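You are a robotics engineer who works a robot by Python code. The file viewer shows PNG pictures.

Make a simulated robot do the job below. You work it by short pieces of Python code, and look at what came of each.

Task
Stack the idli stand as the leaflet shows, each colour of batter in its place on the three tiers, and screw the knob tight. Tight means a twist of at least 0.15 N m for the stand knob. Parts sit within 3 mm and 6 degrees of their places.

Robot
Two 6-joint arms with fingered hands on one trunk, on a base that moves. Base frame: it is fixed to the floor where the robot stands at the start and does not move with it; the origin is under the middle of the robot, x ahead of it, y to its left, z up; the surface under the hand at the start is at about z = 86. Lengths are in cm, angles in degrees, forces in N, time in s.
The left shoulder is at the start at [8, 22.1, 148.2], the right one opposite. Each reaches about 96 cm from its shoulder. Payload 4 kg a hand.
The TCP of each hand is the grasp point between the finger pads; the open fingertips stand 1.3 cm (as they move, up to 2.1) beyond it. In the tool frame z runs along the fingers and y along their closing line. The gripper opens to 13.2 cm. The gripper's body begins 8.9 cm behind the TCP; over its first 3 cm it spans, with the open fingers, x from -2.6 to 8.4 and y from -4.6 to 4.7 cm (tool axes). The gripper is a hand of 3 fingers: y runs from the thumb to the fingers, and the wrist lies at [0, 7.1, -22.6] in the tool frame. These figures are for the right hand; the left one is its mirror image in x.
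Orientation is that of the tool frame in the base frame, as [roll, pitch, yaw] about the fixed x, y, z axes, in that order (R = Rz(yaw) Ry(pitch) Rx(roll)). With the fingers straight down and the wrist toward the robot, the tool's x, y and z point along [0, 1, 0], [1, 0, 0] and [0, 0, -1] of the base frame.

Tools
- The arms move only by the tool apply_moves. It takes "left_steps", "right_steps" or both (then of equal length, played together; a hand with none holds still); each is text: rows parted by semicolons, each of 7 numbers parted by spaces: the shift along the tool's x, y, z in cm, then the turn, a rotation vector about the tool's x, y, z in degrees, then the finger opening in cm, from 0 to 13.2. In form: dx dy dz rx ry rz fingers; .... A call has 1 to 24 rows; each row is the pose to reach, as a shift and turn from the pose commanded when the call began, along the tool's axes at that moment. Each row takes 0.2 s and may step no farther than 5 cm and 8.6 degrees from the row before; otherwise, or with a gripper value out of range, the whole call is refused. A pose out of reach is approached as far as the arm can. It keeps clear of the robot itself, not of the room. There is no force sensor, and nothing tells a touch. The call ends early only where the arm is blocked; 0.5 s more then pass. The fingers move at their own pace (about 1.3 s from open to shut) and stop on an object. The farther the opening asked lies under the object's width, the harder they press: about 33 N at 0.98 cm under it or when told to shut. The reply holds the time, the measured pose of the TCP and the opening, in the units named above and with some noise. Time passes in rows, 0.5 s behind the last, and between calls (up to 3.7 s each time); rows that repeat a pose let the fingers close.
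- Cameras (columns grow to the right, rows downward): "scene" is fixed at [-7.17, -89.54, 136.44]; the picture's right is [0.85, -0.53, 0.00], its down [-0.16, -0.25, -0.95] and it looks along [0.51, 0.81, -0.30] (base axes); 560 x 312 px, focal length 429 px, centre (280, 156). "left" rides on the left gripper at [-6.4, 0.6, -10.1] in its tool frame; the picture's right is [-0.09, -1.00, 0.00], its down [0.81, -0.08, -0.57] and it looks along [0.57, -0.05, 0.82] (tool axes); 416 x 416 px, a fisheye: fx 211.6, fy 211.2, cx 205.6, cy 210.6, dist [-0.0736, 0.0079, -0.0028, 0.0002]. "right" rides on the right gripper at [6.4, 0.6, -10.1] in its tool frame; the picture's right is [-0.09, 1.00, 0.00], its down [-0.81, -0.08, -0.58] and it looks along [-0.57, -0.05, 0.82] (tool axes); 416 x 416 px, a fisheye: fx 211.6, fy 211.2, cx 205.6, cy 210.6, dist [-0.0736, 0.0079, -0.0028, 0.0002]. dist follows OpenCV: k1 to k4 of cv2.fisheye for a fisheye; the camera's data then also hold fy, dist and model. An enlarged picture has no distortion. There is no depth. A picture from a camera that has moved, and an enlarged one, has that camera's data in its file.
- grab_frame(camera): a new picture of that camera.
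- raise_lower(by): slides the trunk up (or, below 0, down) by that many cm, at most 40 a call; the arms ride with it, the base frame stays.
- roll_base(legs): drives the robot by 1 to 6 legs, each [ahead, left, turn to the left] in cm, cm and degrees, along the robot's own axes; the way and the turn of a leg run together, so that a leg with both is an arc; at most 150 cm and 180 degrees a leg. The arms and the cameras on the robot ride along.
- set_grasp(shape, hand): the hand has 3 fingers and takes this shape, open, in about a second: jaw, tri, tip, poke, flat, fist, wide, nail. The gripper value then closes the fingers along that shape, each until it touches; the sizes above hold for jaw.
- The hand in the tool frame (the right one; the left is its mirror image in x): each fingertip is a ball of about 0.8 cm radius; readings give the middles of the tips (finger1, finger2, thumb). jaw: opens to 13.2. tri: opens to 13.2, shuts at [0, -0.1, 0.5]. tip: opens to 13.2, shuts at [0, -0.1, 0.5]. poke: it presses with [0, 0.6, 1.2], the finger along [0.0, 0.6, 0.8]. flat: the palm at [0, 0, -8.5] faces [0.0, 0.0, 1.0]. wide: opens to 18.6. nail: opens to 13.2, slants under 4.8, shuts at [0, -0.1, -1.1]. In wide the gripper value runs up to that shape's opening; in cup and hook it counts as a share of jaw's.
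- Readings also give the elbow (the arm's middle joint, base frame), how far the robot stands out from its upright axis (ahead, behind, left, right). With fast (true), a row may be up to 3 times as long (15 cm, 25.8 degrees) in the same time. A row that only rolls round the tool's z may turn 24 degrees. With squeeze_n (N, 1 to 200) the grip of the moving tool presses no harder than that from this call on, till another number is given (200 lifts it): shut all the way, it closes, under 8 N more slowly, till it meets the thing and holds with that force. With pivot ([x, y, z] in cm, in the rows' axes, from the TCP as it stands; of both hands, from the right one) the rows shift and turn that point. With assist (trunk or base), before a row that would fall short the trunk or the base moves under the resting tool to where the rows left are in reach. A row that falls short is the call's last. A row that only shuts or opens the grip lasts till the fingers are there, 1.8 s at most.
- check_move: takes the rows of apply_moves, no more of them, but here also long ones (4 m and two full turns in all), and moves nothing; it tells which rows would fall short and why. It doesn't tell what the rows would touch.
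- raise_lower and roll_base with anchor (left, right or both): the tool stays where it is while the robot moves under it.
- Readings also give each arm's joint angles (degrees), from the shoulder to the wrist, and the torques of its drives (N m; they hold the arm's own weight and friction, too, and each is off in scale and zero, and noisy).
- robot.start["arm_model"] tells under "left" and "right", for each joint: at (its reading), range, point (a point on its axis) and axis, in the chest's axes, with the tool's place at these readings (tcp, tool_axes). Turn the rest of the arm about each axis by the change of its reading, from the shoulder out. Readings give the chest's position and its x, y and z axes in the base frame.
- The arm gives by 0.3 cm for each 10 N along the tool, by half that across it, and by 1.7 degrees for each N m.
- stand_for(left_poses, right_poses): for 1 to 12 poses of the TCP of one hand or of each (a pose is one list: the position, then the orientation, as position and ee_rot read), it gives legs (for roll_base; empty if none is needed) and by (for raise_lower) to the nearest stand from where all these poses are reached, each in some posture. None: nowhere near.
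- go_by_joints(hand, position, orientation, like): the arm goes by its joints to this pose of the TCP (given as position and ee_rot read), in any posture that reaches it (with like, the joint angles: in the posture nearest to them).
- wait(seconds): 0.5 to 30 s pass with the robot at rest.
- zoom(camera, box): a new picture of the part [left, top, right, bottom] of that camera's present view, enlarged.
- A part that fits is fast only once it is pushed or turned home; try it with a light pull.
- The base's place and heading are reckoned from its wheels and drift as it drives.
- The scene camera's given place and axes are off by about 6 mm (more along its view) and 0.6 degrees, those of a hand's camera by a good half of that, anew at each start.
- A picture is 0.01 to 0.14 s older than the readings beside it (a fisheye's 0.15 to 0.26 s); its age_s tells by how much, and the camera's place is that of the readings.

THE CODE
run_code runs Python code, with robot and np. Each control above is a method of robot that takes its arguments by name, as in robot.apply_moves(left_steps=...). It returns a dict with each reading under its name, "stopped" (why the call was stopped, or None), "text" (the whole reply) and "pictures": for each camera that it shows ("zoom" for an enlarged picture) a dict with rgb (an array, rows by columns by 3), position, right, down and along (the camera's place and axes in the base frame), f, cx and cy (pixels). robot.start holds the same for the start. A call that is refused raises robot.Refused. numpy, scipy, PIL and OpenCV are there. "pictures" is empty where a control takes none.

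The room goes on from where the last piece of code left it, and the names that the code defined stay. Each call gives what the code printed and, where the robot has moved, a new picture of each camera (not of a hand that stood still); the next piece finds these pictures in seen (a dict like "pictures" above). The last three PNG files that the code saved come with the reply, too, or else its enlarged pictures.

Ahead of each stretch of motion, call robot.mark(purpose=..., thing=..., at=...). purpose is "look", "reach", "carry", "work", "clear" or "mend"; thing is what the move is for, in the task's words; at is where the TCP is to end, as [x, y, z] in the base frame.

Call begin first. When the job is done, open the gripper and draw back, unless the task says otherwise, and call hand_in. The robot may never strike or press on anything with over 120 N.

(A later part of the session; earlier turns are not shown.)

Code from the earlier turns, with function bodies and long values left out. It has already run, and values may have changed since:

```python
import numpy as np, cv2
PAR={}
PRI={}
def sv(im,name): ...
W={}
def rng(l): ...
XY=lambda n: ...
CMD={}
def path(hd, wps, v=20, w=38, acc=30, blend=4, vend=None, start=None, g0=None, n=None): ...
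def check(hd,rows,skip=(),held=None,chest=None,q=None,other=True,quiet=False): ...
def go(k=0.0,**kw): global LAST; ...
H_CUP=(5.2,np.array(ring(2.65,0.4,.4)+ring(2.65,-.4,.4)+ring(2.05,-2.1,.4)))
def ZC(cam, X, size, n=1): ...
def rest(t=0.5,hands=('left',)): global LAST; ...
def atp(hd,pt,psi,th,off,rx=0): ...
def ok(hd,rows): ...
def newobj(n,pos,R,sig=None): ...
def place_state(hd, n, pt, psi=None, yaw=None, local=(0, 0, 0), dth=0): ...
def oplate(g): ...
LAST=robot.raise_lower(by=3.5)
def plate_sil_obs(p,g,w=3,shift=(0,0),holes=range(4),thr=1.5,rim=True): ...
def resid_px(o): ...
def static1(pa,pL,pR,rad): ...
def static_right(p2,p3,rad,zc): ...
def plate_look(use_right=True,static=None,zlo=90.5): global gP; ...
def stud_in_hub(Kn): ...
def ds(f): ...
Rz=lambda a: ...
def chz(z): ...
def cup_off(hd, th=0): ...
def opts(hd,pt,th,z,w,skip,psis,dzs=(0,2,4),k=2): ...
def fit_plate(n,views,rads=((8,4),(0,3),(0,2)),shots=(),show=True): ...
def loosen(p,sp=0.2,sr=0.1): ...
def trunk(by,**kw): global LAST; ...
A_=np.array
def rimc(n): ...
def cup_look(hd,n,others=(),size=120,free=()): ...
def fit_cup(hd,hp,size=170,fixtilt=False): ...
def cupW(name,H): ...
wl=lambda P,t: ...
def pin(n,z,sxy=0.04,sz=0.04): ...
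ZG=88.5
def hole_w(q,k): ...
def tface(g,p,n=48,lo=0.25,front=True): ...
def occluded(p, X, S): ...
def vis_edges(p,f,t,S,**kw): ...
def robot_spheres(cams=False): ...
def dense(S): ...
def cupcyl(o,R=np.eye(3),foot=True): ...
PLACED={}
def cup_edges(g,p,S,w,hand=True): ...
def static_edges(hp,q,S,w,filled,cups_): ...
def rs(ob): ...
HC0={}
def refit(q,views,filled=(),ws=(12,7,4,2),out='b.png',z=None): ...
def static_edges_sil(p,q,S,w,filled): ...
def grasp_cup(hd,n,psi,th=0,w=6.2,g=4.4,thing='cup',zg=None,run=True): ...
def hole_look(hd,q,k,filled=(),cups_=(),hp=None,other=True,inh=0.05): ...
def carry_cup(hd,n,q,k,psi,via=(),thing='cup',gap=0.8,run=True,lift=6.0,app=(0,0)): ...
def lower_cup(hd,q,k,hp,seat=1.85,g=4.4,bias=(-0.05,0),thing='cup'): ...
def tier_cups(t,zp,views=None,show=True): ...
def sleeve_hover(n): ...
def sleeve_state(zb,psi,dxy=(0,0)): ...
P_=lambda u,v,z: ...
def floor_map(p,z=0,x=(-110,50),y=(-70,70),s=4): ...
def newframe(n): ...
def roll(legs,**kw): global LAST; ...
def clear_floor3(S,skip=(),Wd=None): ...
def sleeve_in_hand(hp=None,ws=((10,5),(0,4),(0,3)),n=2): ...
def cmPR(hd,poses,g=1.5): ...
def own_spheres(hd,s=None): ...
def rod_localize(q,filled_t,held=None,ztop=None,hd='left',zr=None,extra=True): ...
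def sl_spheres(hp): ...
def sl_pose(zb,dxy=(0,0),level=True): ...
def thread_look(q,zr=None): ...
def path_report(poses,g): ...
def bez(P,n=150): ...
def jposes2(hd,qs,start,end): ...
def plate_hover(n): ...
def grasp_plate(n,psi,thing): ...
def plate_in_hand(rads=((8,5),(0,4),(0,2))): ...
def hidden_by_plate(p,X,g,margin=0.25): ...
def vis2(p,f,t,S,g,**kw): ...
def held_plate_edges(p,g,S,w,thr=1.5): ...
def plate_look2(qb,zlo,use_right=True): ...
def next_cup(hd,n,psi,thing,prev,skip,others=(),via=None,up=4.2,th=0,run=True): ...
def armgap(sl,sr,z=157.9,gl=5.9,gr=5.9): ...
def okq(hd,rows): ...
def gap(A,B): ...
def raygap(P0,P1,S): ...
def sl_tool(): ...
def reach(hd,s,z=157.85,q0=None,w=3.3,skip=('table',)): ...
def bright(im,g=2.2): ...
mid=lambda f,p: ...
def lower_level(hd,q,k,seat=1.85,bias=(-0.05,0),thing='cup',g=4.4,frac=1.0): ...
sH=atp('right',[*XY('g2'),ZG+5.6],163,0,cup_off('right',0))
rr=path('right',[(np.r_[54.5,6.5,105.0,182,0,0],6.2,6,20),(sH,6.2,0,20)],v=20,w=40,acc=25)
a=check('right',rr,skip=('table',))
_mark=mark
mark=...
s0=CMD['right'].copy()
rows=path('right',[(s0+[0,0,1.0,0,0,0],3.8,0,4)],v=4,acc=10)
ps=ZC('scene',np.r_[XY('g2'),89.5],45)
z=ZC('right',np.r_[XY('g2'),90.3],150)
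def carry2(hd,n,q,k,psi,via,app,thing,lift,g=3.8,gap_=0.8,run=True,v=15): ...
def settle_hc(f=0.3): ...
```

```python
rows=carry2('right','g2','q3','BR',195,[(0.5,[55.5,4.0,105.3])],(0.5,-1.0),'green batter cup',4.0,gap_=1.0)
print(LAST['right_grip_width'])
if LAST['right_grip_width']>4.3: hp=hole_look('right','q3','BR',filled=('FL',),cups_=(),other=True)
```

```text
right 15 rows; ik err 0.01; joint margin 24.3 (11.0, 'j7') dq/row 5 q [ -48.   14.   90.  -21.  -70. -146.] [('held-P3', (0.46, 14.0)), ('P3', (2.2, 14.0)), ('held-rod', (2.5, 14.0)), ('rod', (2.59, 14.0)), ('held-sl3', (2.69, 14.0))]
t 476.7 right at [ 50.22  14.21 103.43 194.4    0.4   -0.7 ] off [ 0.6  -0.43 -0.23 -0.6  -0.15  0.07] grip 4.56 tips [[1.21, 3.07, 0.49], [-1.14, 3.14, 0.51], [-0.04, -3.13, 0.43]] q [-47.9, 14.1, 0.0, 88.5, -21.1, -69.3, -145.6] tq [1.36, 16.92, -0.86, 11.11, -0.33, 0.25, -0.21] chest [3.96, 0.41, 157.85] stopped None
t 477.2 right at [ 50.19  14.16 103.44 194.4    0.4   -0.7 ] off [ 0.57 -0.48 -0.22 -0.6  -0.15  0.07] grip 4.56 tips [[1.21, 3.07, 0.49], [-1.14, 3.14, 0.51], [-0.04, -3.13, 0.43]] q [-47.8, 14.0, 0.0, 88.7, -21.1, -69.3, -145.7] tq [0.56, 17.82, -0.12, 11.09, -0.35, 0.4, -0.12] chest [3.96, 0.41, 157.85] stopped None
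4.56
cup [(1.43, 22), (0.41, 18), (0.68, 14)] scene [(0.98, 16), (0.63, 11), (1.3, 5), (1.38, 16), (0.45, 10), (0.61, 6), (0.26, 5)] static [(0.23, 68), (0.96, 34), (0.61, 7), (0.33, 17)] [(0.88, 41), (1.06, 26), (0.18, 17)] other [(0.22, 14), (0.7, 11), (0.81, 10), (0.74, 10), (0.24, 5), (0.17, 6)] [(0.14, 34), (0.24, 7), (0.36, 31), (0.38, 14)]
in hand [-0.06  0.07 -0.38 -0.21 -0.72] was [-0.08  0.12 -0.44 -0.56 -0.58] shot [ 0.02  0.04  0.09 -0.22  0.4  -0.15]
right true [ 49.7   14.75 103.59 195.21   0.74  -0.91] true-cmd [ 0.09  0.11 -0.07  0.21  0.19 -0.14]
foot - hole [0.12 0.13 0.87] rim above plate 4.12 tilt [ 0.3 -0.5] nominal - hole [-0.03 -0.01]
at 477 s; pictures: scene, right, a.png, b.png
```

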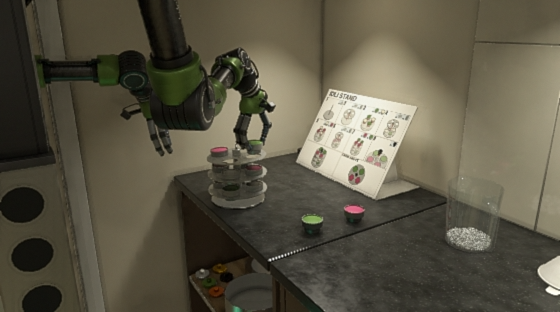

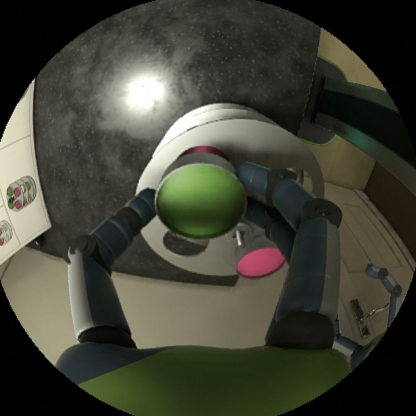

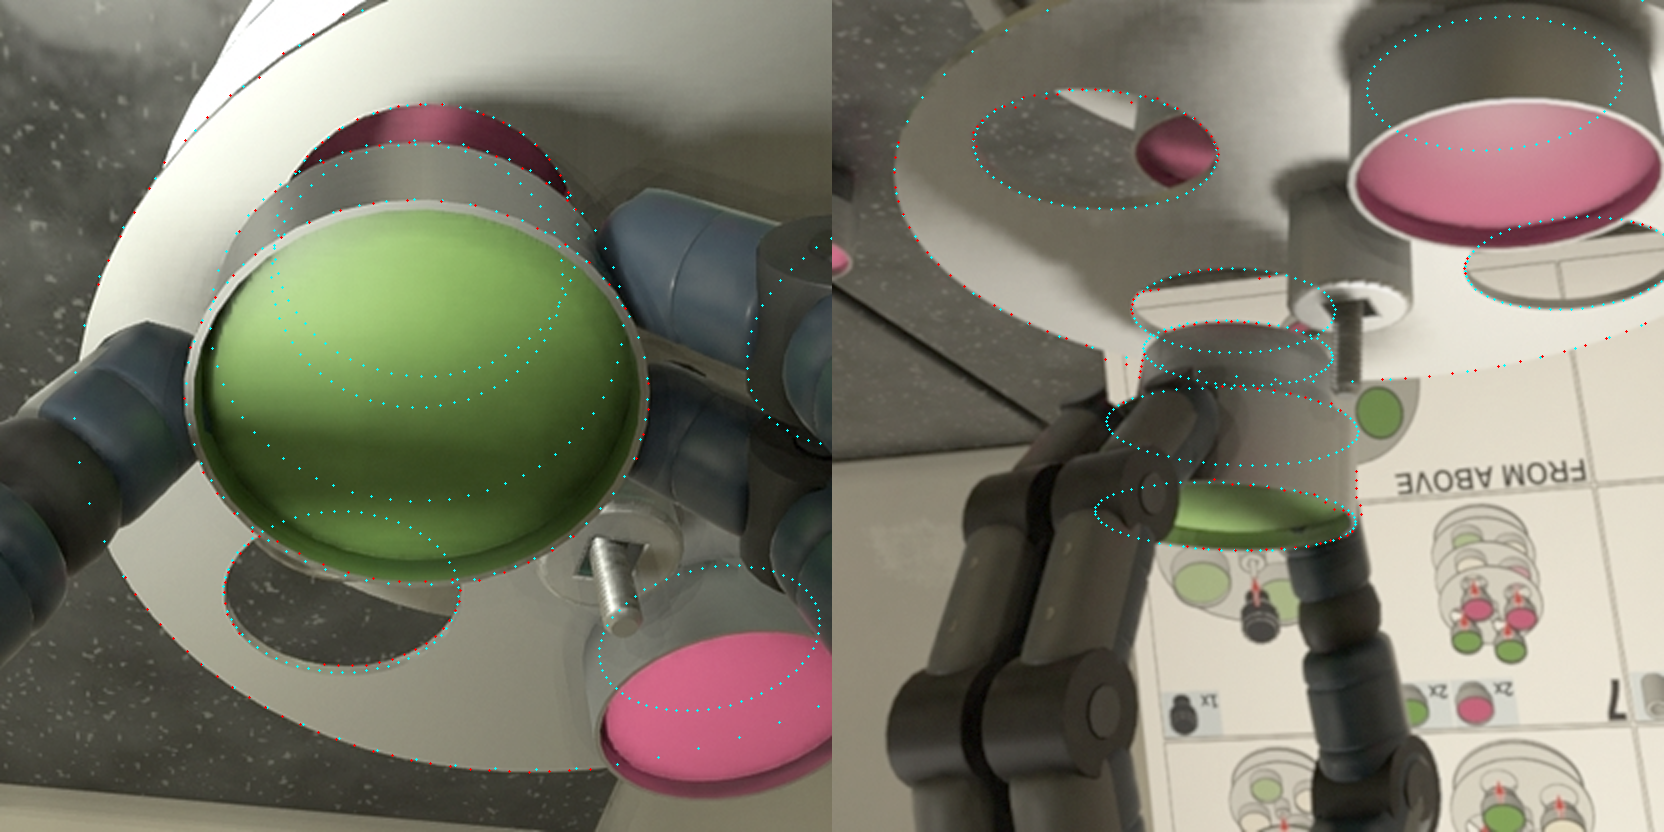

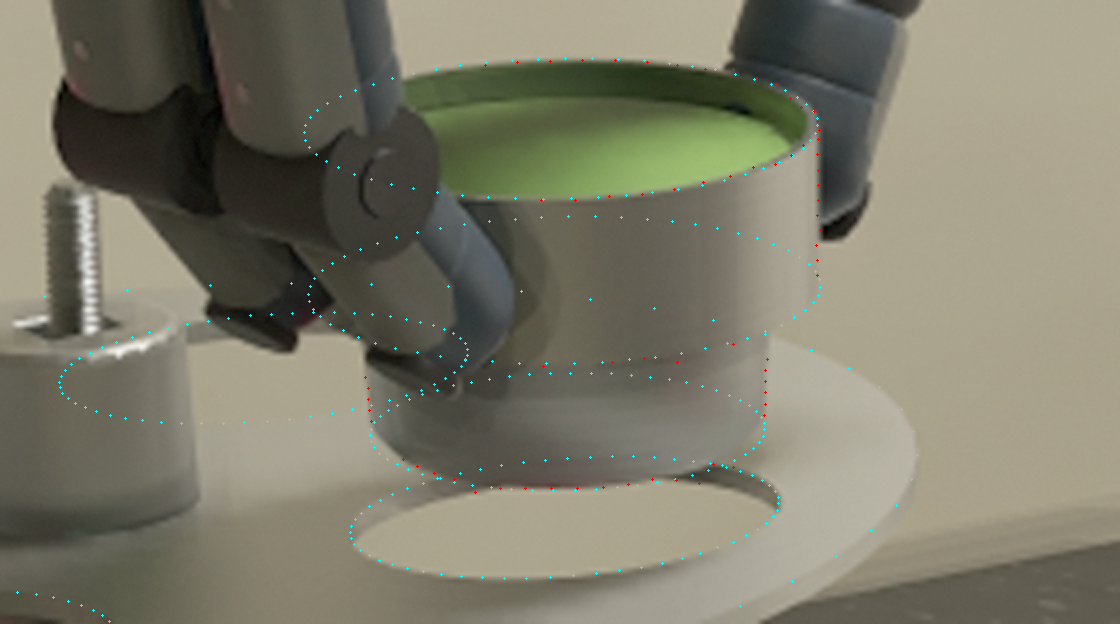

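```python
lower_cup('right','q3','BR',hp,seat=1.62,g=3.8,bias=(-0.03,0.01),thing='green batter cup')
```

```text
shift [-0.16 -0.12] down 2.50 6
t 479.0 right at [ 50.01  13.95 100.94 194.2    0.5   -0.8 ] off [ 0.47 -0.68 -0.15 -1.01 -0.24  0.11] grip 4.35 tips [[1.21, 2.94, 0.57], [-1.23, 2.95, 0.52], [-0.04, -2.86, 0.32]] q [-48.0, 13.3, 0.0, 85.4, -21.7, -65.6, -144.0] tq [1.35, 16.79, -0.63, 10.11, -0.33, 0.31, -0.14] chest [3.95, 0.41, 157.85] stopped None
t 479.5 right at [ 50.03  13.97 100.97 194.3    0.5   -0.8 ] off [ 0.49 -0.66 -0.12 -0.91 -0.24  0.11] grip 4.34 tips [[1.21, 2.94, 0.57], [-1.23, 2.95, 0.52], [-0.04, -2.86, 0.32]] q [-47.9, 13.3, 0.0, 85.4, -21.7, -65.6, -144.0] tq [0.58, 16.99, 0.02, 10.52, -0.42, 0.32, -0.15] chest [3.96, 0.41, 157.85] stopped None
rim - hole by readings [-0.06 -0.16  1.65]
at 480 s; pictures: scene, right, a.png
```

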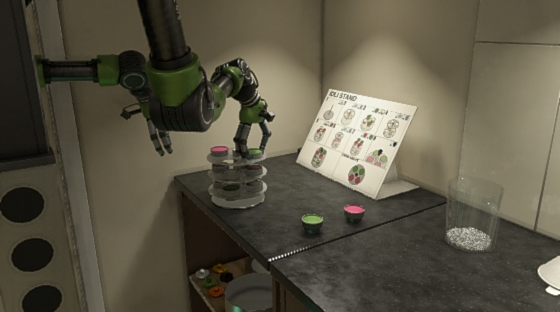

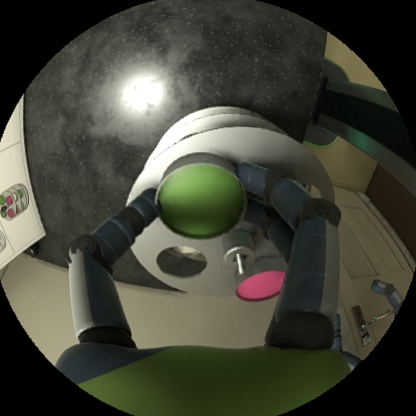

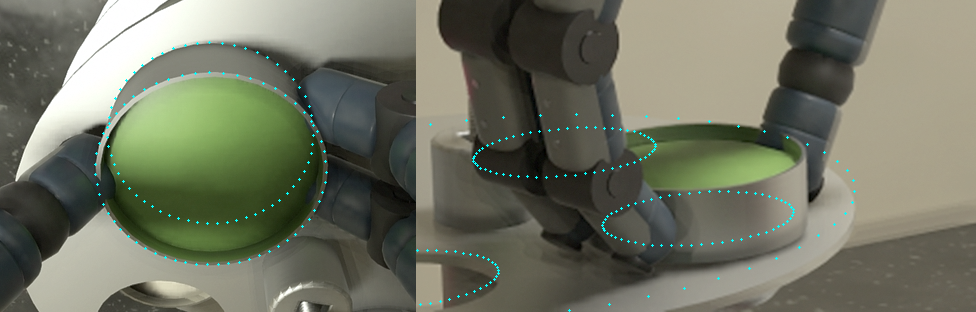

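```python
newobj('q3',[45.92,18.62,99.54],Rz(41.9)); pin('q3',99.54)
H,Hn=hole_w('q3','BR'); PLACED['3BR']=np.r_[H[:2],99.54+1.8]; cupW('3BR',np.r_[H[:2],99.54])
W['P3']=[(45.93,18.62,8.72,99.3,99.56),(45.93,18.62,1.2,99.3,101.5)]
hp=next_cup('right','p4',142,'pink batter cup','green batter cup',('3BR','P3'),others=('g3',),via=[(0.35,[55.0,5.5,105.5])],up=4.5)
if isinstance(hp,dict):
    ps=ZC('scene',np.r_[XY('R'),99.0],75); pl=ZC('left',np.r_[XY('R'),99.5],170)
    refit('q3',[pl,ps],filled=('FL','BR'),ws=(8,4,2))
```

```text
right 13 rows; ik err 0.01; joint margin 25.2 (2.0, 'j7') dq/row 6 q [ -17.   20.   66.  -36.  -65. -116.] [('sl3', (2.51, 0.0)), ('rod', (2.52, 0.0)), ('p4', (4.02, 12.0)), ('2BR', (4.07, 0.0)), ('2FR', (4.13, 0.0))]
right 10 rows; ik err 0.01; joint margin 27.1 (0.0, 'j7') dq/row 6 q [ -17.   20.   66.  -36.  -65. -116.] [('3BR', (2.98, 0.0)), ('p4', (4.02, 9.0)), ('P3', (4.64, 0.5)), ('rod', (5.7, 0.0)), ('g3', (7.07, 8.0))]
None
t 480.7 right at [ 50.04  13.98 100.99 194.3    0.5   -0.8 ] off [ 0.5  -0.65 -0.1  -0.91 -0.24  0.11] grip 5.82 tips [[1.2, 3.75, 0.52], [-1.22, 3.66, 0.49], [0.06, -3.73, 0.33]] q [-47.9, 13.3, 0.0, 85.4, -21.7, -65.6, -144.0] tq [0.35, 15.97, -0.04, 10.21, -0.23, 0.21, -0.07] chest [3.95, 0.41, 157.85] stopped None
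t 484.5 right at [ 65.25 -12.53  94.83 141.6   -0.1    0.2 ] off [ 0.2  -0.9   0.24 -0.4  -0.1   0.2 ] grip 6.08 tips [[1.21, 3.84, 0.49], [-1.27, 3.79, 0.49], [0.01, -4.06, 0.46]] q [-17.2, 19.7, 0.0, 65.8, -35.8, -64.3, -115.6] tq [0.18, 18.99, 0.36, 9.6, -0.76, 0.16, -0.02] chest [4.02, 0.33, 157.85] stopped None
t 485.0 right at [ 65.22 -12.51  94.85 141.    -0.1    0.2 ] off [ 0.17 -0.88  0.26 -1.   -0.1   0.2 ] grip 6.08 tips [[1.21, 3.84, 0.49], [-1.27, 3.79, 0.49], [0.01, -4.06, 0.46]] q [-17.3, 19.8, 0.0, 65.7, -35.9, -64.7, -115.1] tq [-0.16, 19.24, 0.02, 10.12, -0.76, 0.12, -0.01] chest [4.02, 0.33, 157.85] stopped None
p4 px 0.23 n 46 others [(0.28, 48)] shot [ 0.17  0.07  0.04 -0.    0.19 -0.26]
right true [ 64.9  -11.54  94.83 142.05  -0.1    0.21] true-cmd [-0.15  0.09  0.24  0.05 -0.1   0.21]
q3 [(0.07, 48), (0.23, 12), (0.13, 31), (0.18, 27), (0.09, 31)] pos [45.93 18.61 99.53] tilt [-0.01  0.01] yaw 41.94
at 485 s; pictures: scene, right, a.png, b.png
```

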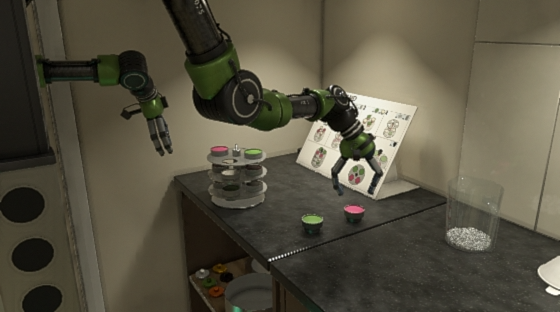

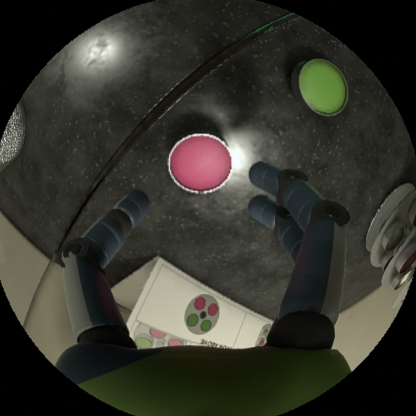

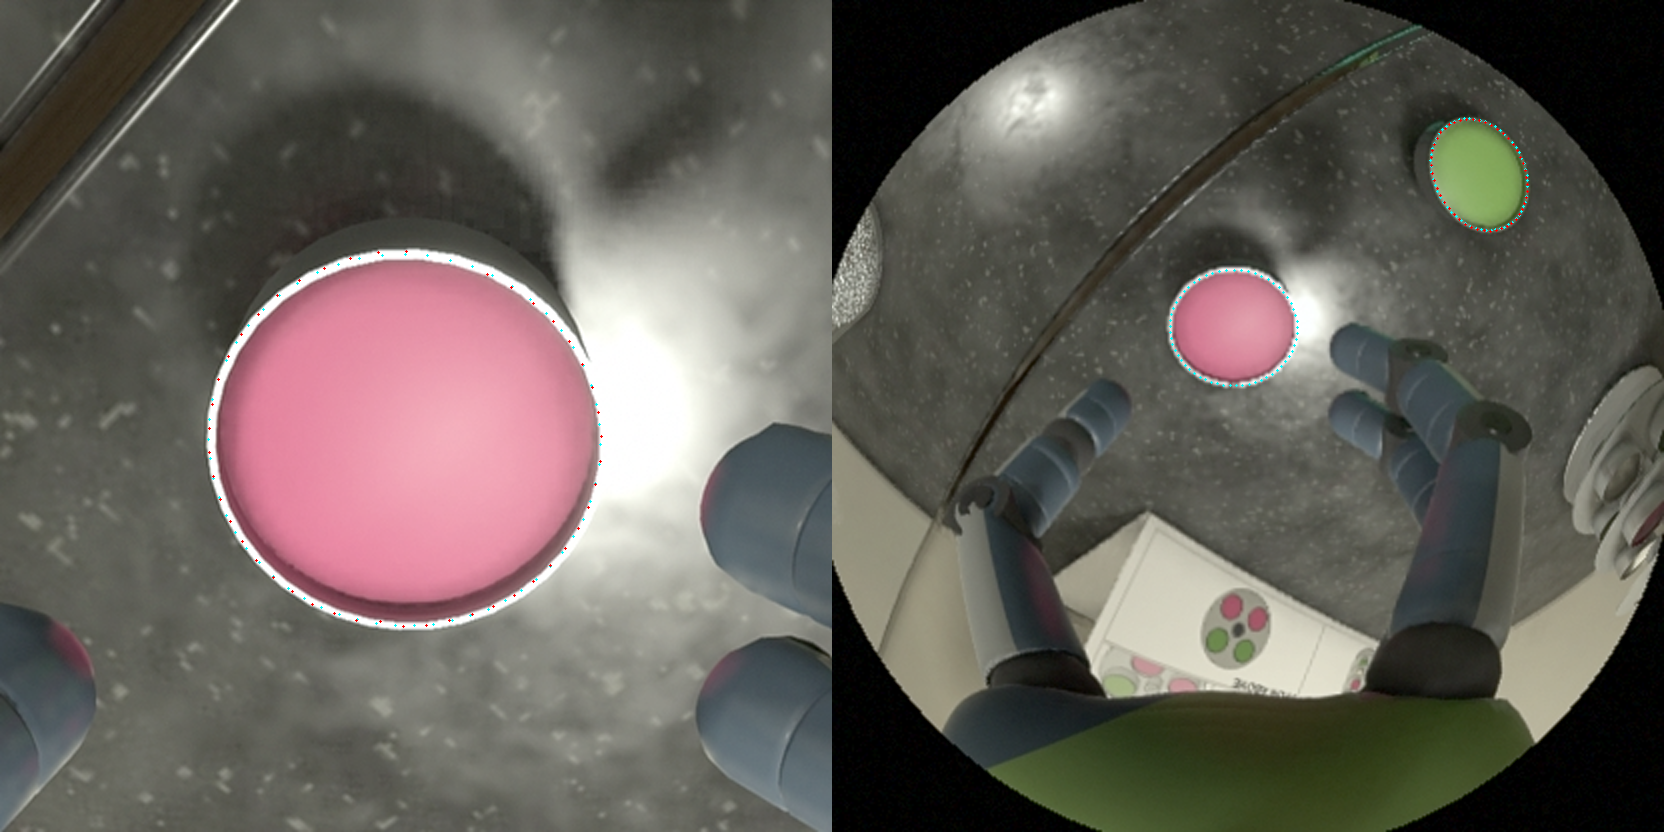

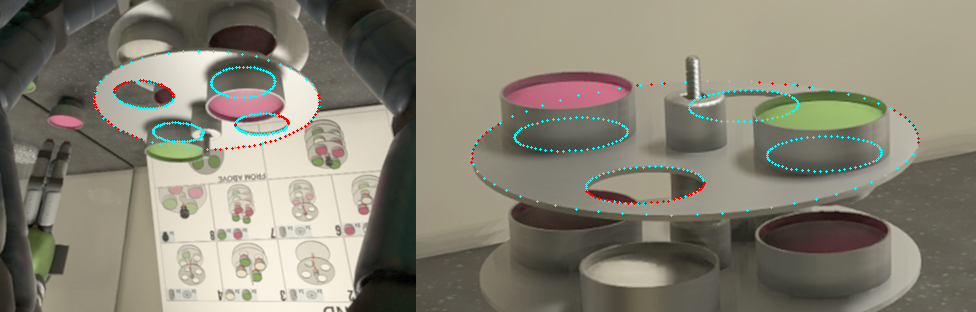

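```python
hp=grasp_cup('right','p4',142,0,g=4.0,thing='pink batter cup',zg=88.45)
settle_hc(0.4)
def carry2(hd,n,q,k,psi,via,app,thing,lift,g=4.0,gap_=0.8,run=True,v=16,sq=9):
    H,Hn=hole_w(q,k); s0=CMD[hd].copy()
    sT=place_state(hd,'hc',H+[0,0,3.25+gap_],psi=psi)
    wps=[(s0+[0,0,lift,0,0,0],g,2.0,6)]
    for f,p in via: wps.append((np.r_[p,s0[3:]+(sT[3:]-s0[3:])*f],g,8,v))
    wps+=[(sT+np.r_[app,2.2,0,0,0],g,3,v),(sT,g,0,7)]
    rows=path(hd,wps,v=v,acc=14); rows[:,6]=g
    q_,we,wm,wc=check(hd,rows,skip=(n,'table'),held=H_CUP); ok(hd,rows)
    if run:
        assert min(v[0] for v in wc.values())>0.3 and wm>2
        mark('carry',thing,sT-[0,0,2.3,0,0,0]); go(**{hd:rows},squeeze_n=sq); rest(hands=(hd,)); W.pop(n,None)
    return rows
rows=carry2('right','p4','q3','FR',141,[(0.6,[46.5,4.0,105.5])],(-0.3,-1.0),'pink batter cup',3.0,run=False)
print(np.round(rows[:,:4],1))
```

```text
right 6 rows; ik err 0.01; joint margin 48.9 (5.0, 'j4') dq/row 4 q [ -17.   23.   51.  -40.  -55. -107.] [('p4', (0.51, 3.5)), ('g3', (4.67, 5.0)), ('leaflet', (13.27, 5.0)), ('leafback', (13.63, 5.0)), ('glass', (14.17, 3.0))]
t 488.0 right at [ 65.4  -12.58  88.74 140.9   -0.1    0.2 ] off [ 0.35 -0.95 -0.2  -1.1  -0.1   0.2 ] grip 4.74 tips [[1.24, 3.09, 0.48], [-1.15, 3.06, 0.49], [0.03, -3.14, 0.37]] q [-17.1, 23.9, 0.0, 48.8, -40.5, -54.6, -106.1] tq [0.49, 19.52, -0.61, 8.75, -0.63, -0.04, -0.15] chest [4.18, 0.31, 157.92] stopped None
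t 488.5 right at [ 65.39 -12.58  88.73 141.    -0.1    0.2 ] off [ 0.34 -0.95 -0.21 -1.   -0.1   0.2 ] grip 4.69 tips [[1.24, 3.09, 0.48], [-1.15, 3.06, 0.49], [-0.1, -3.25, 0.24]] q [-17.1, 23.9, 0.0, 48.8, -40.5, -54.6, -106.1] tq [0.83, 19.74, -0.21, 9.98, -0.51, 0.12, -0.03] chest [4.17, 0.31, 157.92] stopped None
right true [ 65.06 -11.66  88.85 141.72  -0.16   0.22] true-cmd [ 0.01 -0.03 -0.09 -0.28 -0.16  0.22]
in hand: ridge [ 0.01  0.14 -0.49] edges [ 0.01  0.05 -0.52  0.07 -0.56] [(0.27, 25), (0.26, 19), (0.27, 13)]
right 19 rows; ik err 0.01; joint margin 8.9 (15.0, 'j6') dq/row 6 q [ -59.   16.   85.  -41. -104.  -91.] [('held-P3', (0.3, 18.0)), ('3FL', (1.75, 18.0)), ('3BR', (1.76, 18.0)), ('P3', (2.13, 18.0)), ('held-3BR', (2.22, 18.0))]
[[ 65.1 -11.7  89.2 141.7]
 [ 65.1 -11.7  90.1 141.7]
 [ 64.7 -11.4  91.5 141.7]
 [ 63.6 -10.5  92.9 141.7]
 [ 61.9  -9.   94.1 141.6]
 [ 59.9  -7.3  95.7 141.6]
 [ 57.8  -5.5  97.2 141.5]
 [ 55.7  -3.7  98.8 141.5]
 [ 53.6  -2.  100.3 141.5]
 [ 51.5  -0.2 101.9 141.4]
 [ 49.4   1.7 103.3 141.3]
 [ 47.4   3.9 104.4 141.3]
 [ 45.6   6.4 105.2 141.2]
 [ 44.1   9.1 105.4 141.1]
 [ 43.   11.4 105.3 141.1]
 [ 42.2  13.2 105.  141. ]
 [ 42.   14.4 104.2 141. ]
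 [ 42.   14.9 103.4 141. ]
 [ 42.   15.  103.1 141. ]]
at 488 s; pictures: scene, right, a.png
```

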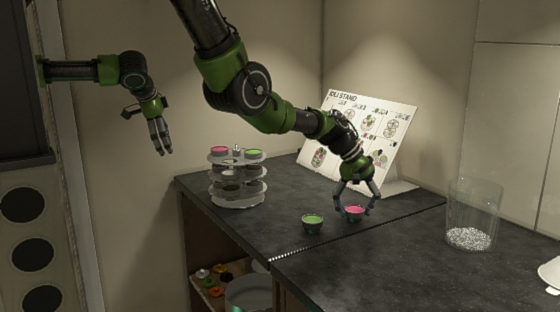

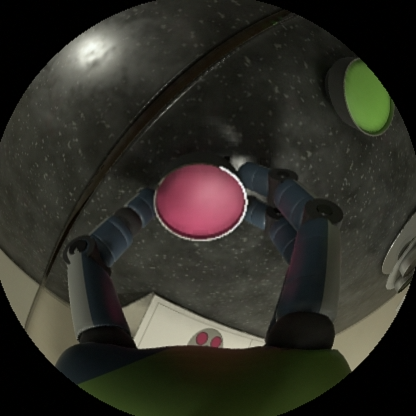

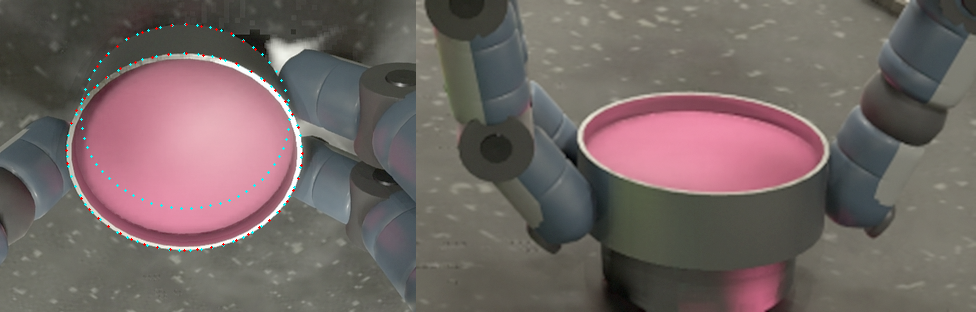

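```python
rows=carry2('right','p4','q3','FR',141,[(0.6,[46.5,4.0,105.5])],(-0.3,-1.0),'pink batter cup',3.0,gap_=0.9)
print(LAST['right_grip_width'])
hp=hole_look('right','q3','FR',filled=('FL','BR'),cups_=(),other=True)
```

```text
right 19 rows; ik err 0.01; joint margin 8.8 (15.0, 'j6') dq/row 6 q [ -59.   16.   85.  -41. -104.  -91.] [('held-P3', (0.4, 18.0)), ('3FL', (1.8, 18.0)), ('3BR', (1.81, 18.0)), ('P3', (2.23, 18.0)), ('held-3BR', (2.24, 18.0))]
t 493.4 right at [ 42.66  14.48 103.16 140.8   -0.4   -0.1 ] off [ 0.62 -0.56  0.   -0.2  -0.08 -0.16] grip 4.71 tips [[1.24, 3.09, 0.48], [-1.15, 3.06, 0.49], [-0.1, -3.25, 0.24]] q [-58.8, 16.0, 0.0, 85.2, -40.8, -103.4, -92.0] tq [0.7, 17.23, -0.15, 10.59, -0.73, 0.02, -0.08] chest [3.93, 0.3, 157.96] stopped None
t 493.9 right at [ 42.67  14.46 103.16 140.8   -0.4   -0.1 ] off [ 0.63 -0.58  0.   -0.2  -0.08 -0.16] grip 4.71 tips [[1.24, 3.09, 0.48], [-1.15, 3.06, 0.49], [-0.1, -3.25, 0.24]] q [-58.8, 16.0, 0.0, 85.2, -40.8, -103.4, -92.0] tq [0.83, 17.03, 0.55, 9.71, -0.71, 0.06, -0.15] chest [3.93, 0.3, 157.96] stopped None
4.71
cup [(0.45, 16), (0.74, 19), (0.61, 14)] scene [(1.36, 24), (0.38, 19), (0.9, 15), (1.47, 14), (0.97, 6), (1.47, 6)] static [(0.35, 73), (0.71, 41), (0.48, 13)] [(0.39, 46), (0.25, 39), (0.16, 13)] other [(1.26, 4), (1.3, 17), (0.49, 9)] [(0.12, 17), (0.09, 3), (0.65, 29)]
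in hand [ 0.    0.05 -0.57 -1.88  0.7 ] was [ 0.01  0.05 -0.52  0.03 -0.22] shot [ 0.12  0.03  0.12 -0.18  0.1  -0.07]
right true [ 42.11  14.88 103.11 141.48  -0.2   -0.05] true-cmd [ 0.07 -0.16 -0.05  0.48  0.12 -0.11]
foot - hole [ 0.03 -0.25  0.9 ] rim above plate 4.15 tilt [0.9 1.7] nominal - hole [-0.02 -0.  ]
at 494 s; pictures: scene, right, a.png, b.png
```

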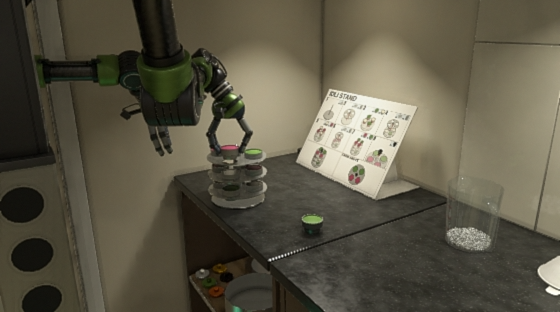

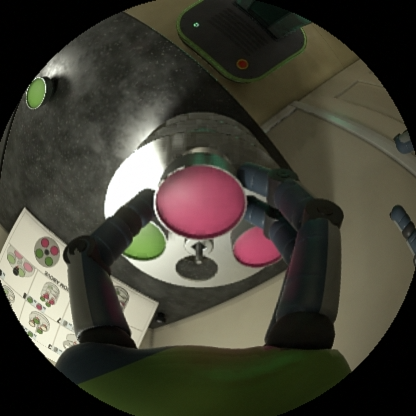

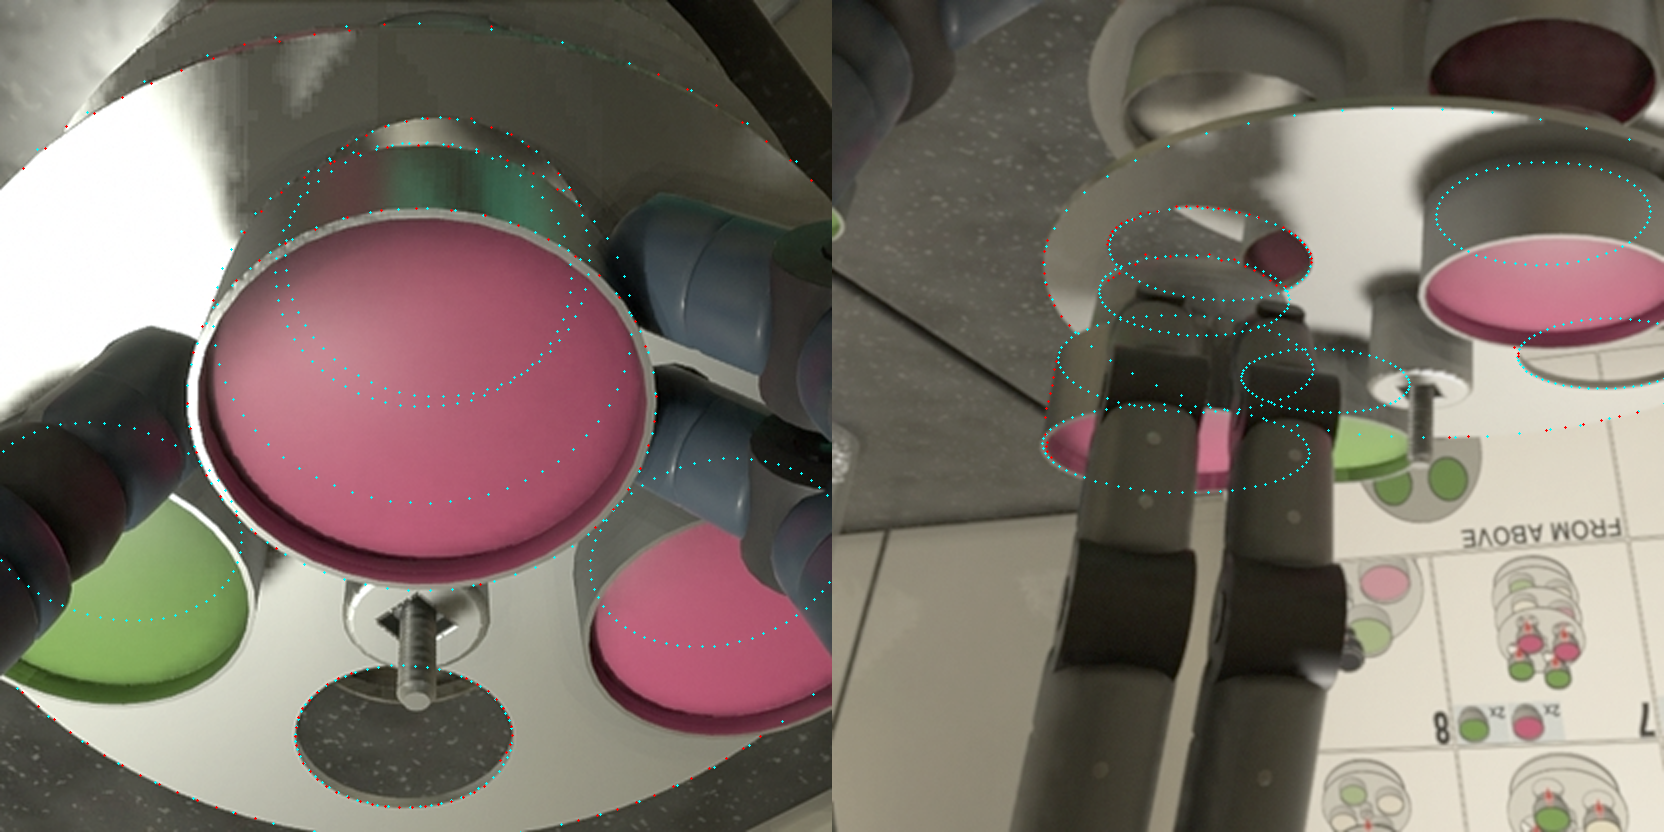

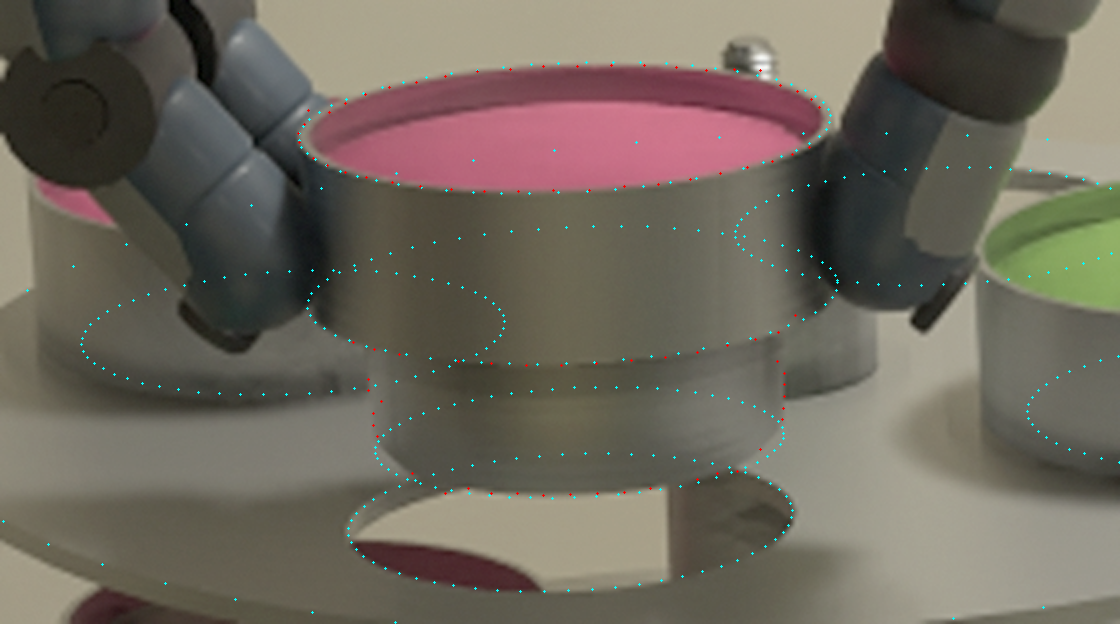

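```python
lower_cup('right','q3','FR',hp,seat=2.0,g=4.0,bias=(-0.04,-0.04),thing='pink batter cup')
```

```text
shift [-0.08  0.19] down 2.15 5
t 495.2 right at [ 42.38  14.59 100.98 140.7   -0.4   -0.1 ] off [ 0.35 -0.49  0.03 -0.78 -0.2  -0.05] grip 4.7 tips [[1.24, 3.09, 0.48], [-1.15, 3.06, 0.49], [-0.1, -3.25, 0.24]] q [-59.1, 15.9, 0.0, 81.6, -40.3, -100.8, -89.4] tq [0.71, 17.46, -0.46, 9.33, -0.66, -0.05, -0.04] chest [3.92, 0.3, 157.96] stopped None
t 495.7 right at [ 42.38  14.59 100.98 140.8   -0.4   -0.1 ] off [ 0.35 -0.49  0.03 -0.68 -0.2  -0.05] grip 4.57 tips [[1.19, 3.09, 0.61], [-1.15, 3.06, 0.49], [-0.1, -3.25, 0.24]] q [-59.0, 15.9, 0.0, 81.6, -40.3, -100.8, -89.4] tq [0.99, 16.61, 0.4, 10.03, -0.71, -0.08, -0.09] chest [3.92, 0.29, 157.96] stopped None
rim - hole by readings [ 0.01 -0.13  2.15]
at 496 s; pictures: scene, right, a.png
```

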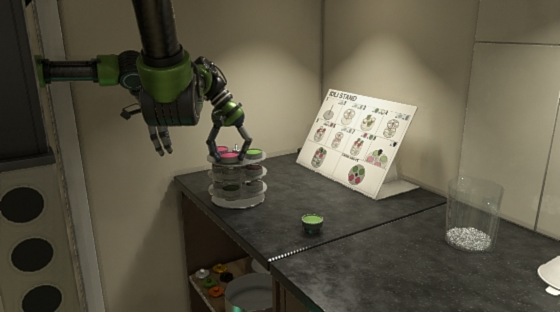

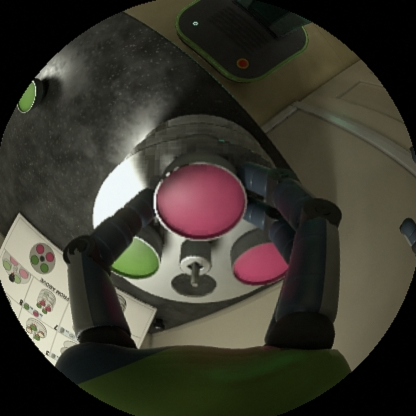

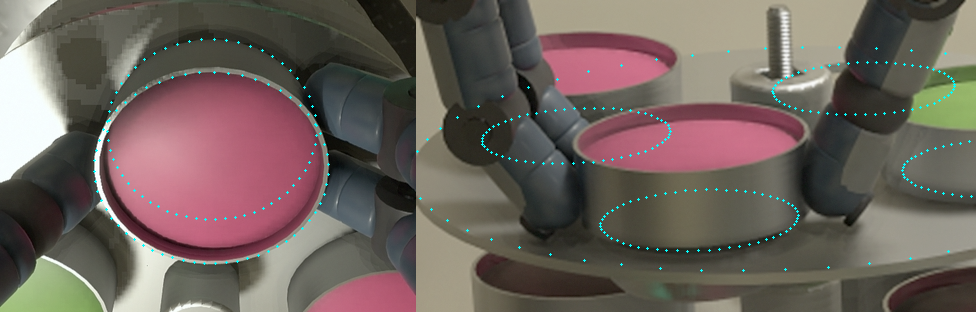

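```python
H,Hn=hole_w('q3','FR'); PLACED['3FR']=np.r_[H[:2],99.54+1.8]; cupW('3FR',np.r_[H[:2],99.54])
hp=next_cup('right','g3',138,'green batter cup','pink batter cup',('3FR','P3'),others=(),via=[(0.4,[45.0,4.0,105.5])],up=4.5)
if isinstance(hp,dict):
    ps=ZC('scene',np.r_[XY('R'),99.0],75); pl=ZC('left',np.r_[XY('R'),99.5],170)
    PRI['q3w']=(0.0,1.5)
    refit('q3',[pl,ps],filled=('FL','BR','FR'),ws=(7,4,2))
```

```text
right 13 rows; ik err 0.01; joint margin 9.2 (3.0, 'j6') dq/row 6 q [ -25.    1.   90.  -37.  -76. -109.] [('3BR', (1.22, 0.0)), ('3FL', (1.38, 0.0)), ('2FR', (3.94, 0.0)), ('g3', (4.02, 12.0)), ('2BR', (4.24, 0.0))]
right 10 rows; ik err 0.01; joint margin 9.2 (0.0, 'j6') dq/row 6 q [ -25.    1.   90.  -37.  -76. -109.] [('3FR', (2.78, 0.5)), ('g3', (4.02, 9.0)), ('3BR', (4.05, 0.0)), ('P3', (4.27, 1.5)), ('3FL', (4.87, 0.0))]
None
t 496.9 right at [ 42.38  14.59 100.99 140.8   -0.4   -0.1 ] off [ 0.35 -0.49  0.04 -0.68 -0.2  -0.05] grip 5.83 tips [[1.17, 3.77, 0.58], [-1.22, 3.68, 0.42], [0.0, -3.85, 0.38]] q [-59.1, 15.9, 0.0, 81.7, -40.3, -100.8, -89.4] tq [0.78, 16.72, -0.43, 9.68, -0.55, 0.08, -0.13] chest [3.92, 0.3, 157.96] stopped None
t 500.1 right at [ 52.17 -11.08  94.77 136.9   -0.1    0.  ] off [-0.04 -0.7   0.18 -1.1  -0.1   0.  ] grip 6.11 tips [[1.19, 3.9, 0.58], [-1.17, 3.8, 0.51], [-0.03, -3.96, 0.33]] q [-24.7, 1.1, 0.0, 90.1, -37.4, -76.4, -109.1] tq [1.03, 10.28, -0.16, 9.33, -0.71, 0.11, 0.01] chest [4.09, 0.37, 157.93] stopped None
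t 500.6 right at [ 52.16 -11.13  94.72 136.9   -0.2   -0.  ] off [-0.05 -0.75  0.13 -1.1  -0.2  -0.  ] grip 6.11 tips [[1.19, 3.9, 0.58], [-1.17, 3.8, 0.51], [-0.03, -3.96, 0.33]] q [-24.7, 1.1, 0.0, 90.1, -37.4, -76.3, -109.0] tq [0.24, 10.8, -0.14, 9.48, -0.62, 0.15, -0.07] chest [4.09, 0.35, 157.93] stopped None
g3 px 0.10 n 48 others [] shot [ 0.15  0.11 -0.13  0.    0.    0.  ]
right true [ 51.87 -10.61  94.98 137.65  -0.05  -0.07] true-cmd [-0.34 -0.23  0.39 -0.35 -0.05 -0.07]
q3 [(0.74, 44), (0.23, 13), (0.68, 16)] pos [45.9  18.58 99.48] tilt [-0.39  1.17] yaw 39.56
at 501 s; pictures: scene, right, a.png, b.png
```

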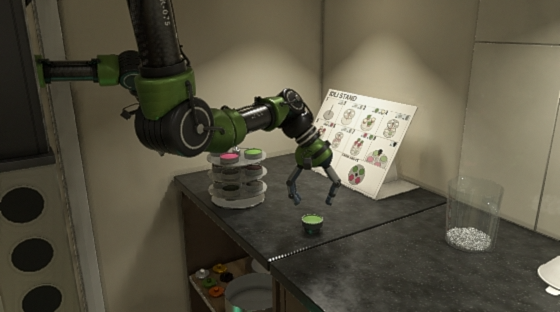

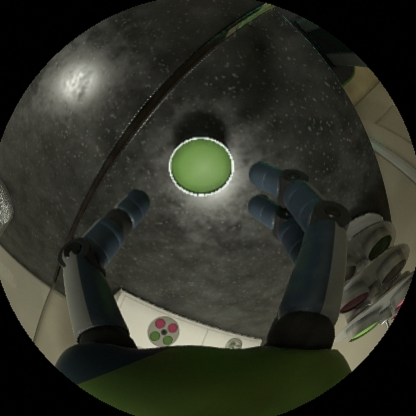

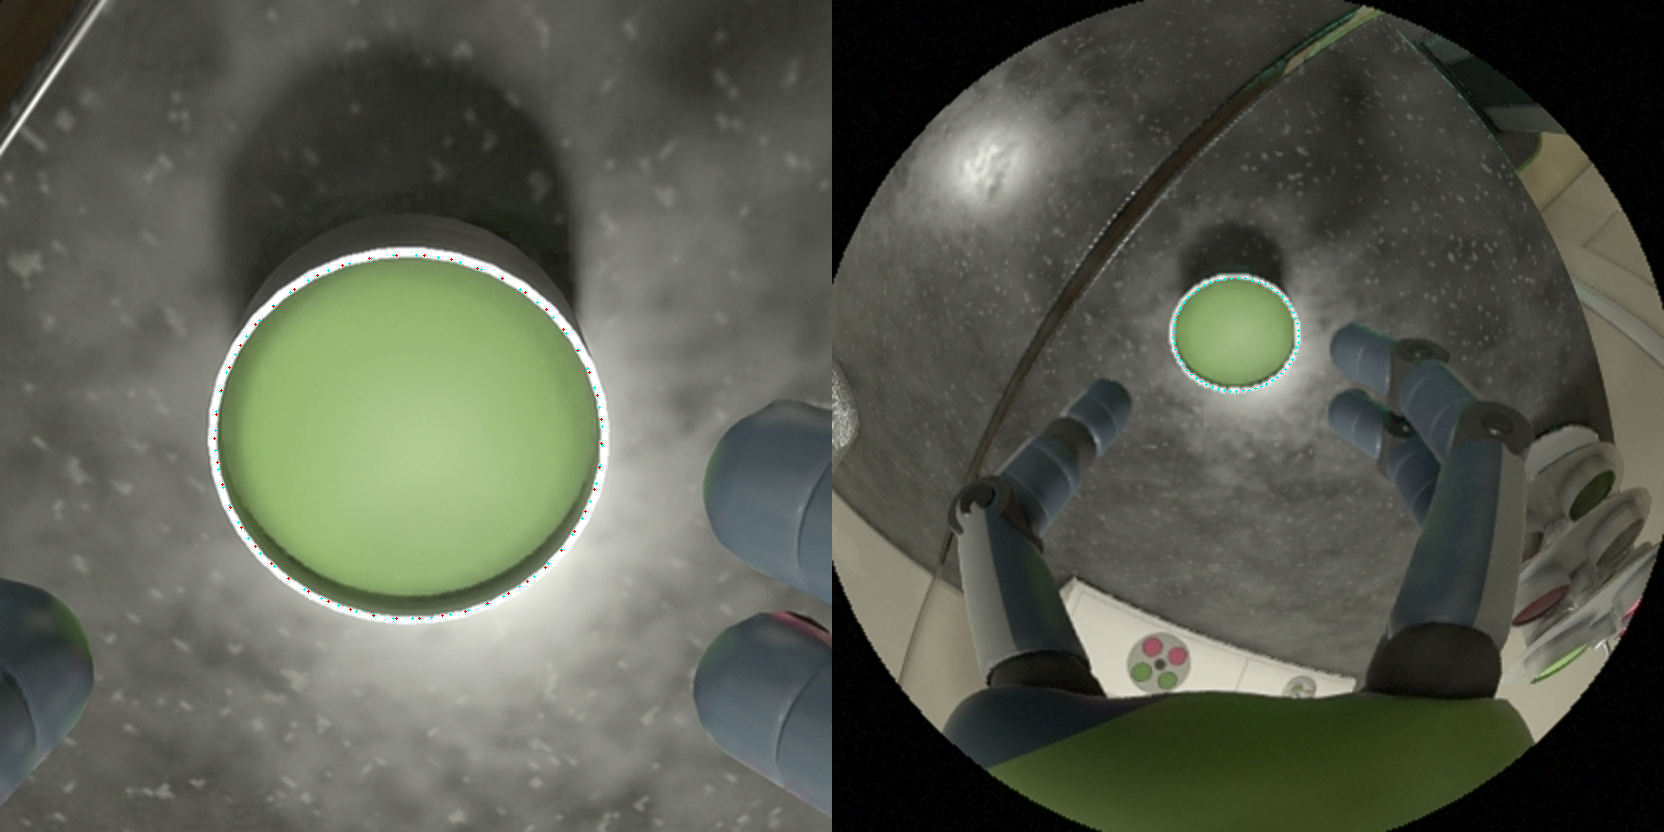

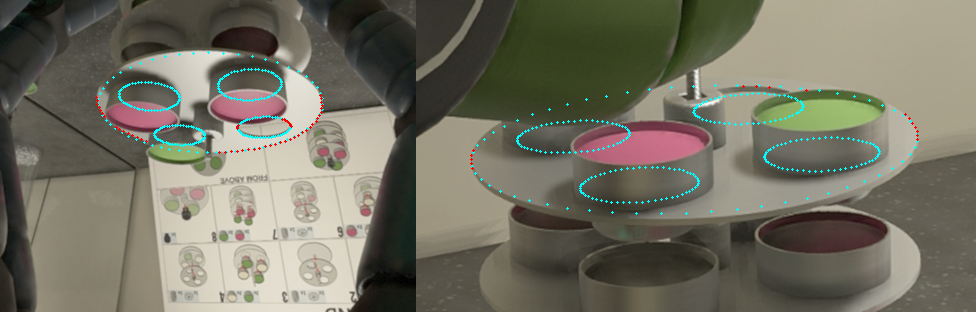

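```python
hp=grasp_cup('right','g3',138,0,g=4.0,thing='green batter cup',zg=88.6)
settle_hc(0.4)
def set_tilt(q,tx,ty,yaw=41.9,z=99.56):
    from scipy.spatial.transform import Rotation as Ro
    R=Ro.from_rotvec(np.radians([-ty,tx,0])).as_matrix()@Rz(yaw)
    newobj(q,[45.92,18.62,z],R); pin(q,z); PRI[q+'w']=(0.0,1.0)
set_tilt('q3',-1.2,-1.0)
ps=ZC('scene',np.r_[XY('R'),99.0],75); pl=ZC('left',np.r_[XY('R'),99.5],170)
refit('q3',[pl,ps],filled=('FL','BR','FR'),ws=(6,4,2))
```

```text
right 6 rows; ik err 0.01; joint margin 38.7 (0.0, 'j6') dq/row 3 q [ -25.    2.   79.  -39.  -69. -103.] [('g3', (0.51, 4.0)), ('P3', (13.12, 5.0)), ('3BR', (14.22, 5.0)), ('3FR', (14.64, 5.0)), ('P2', (14.72, 4.0))]
t 504.2 right at [ 52.7  -10.99  88.74 137.3   -0.3   -0.1 ] off [ 0.49 -0.61 -0.35 -0.7  -0.3  -0.1 ] grip 4.6 tips [[1.18, 3.14, 0.44], [-1.24, 3.11, 0.5], [-0.01, -3.12, 0.38]] q [-24.7, 3.5, 0.0, 77.1, -39.4, -67.8, -102.6] tq [0.19, 12.33, 0.31, 8.9, -0.41, 0.07, 0.05] chest [4.1, 0.35, 157.93] stopped None
t 504.7 right at [ 52.69 -10.97  88.73 137.3   -0.3   -0.1 ] off [ 0.48 -0.59 -0.36 -0.7  -0.3  -0.1 ] grip 4.6 tips [[1.18, 3.14, 0.44], [-1.24, 3.11, 0.5], [-0.01, -3.12, 0.38]] q [-24.7, 3.6, 0.0, 77.1, -39.4, -67.8, -102.6] tq [-0.16, 11.67, -0.24, 9.11, -0.52, 0.07, -0.08] chest [4.09, 0.35, 157.93] stopped None
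right true [ 52.29 -10.27  88.8  138.2   -0.16   0.03] true-cmd [ 0.09  0.12 -0.29  0.2  -0.16  0.03]
in hand: ridge [ 0.17  0.1  -0.54] edges [ 0.06  0.06 -0.32 -0.14 -0.33] [(0.76, 26), (0.52, 19), (0.46, 14)]
q3 [(0.09, 43), (0.11, 13), (0.07, 7)] pos [45.91 18.61 99.55] tilt [-0.97 -0.82] yaw 41.75
at 505 s; pictures: scene, right, a.png, b.png
```

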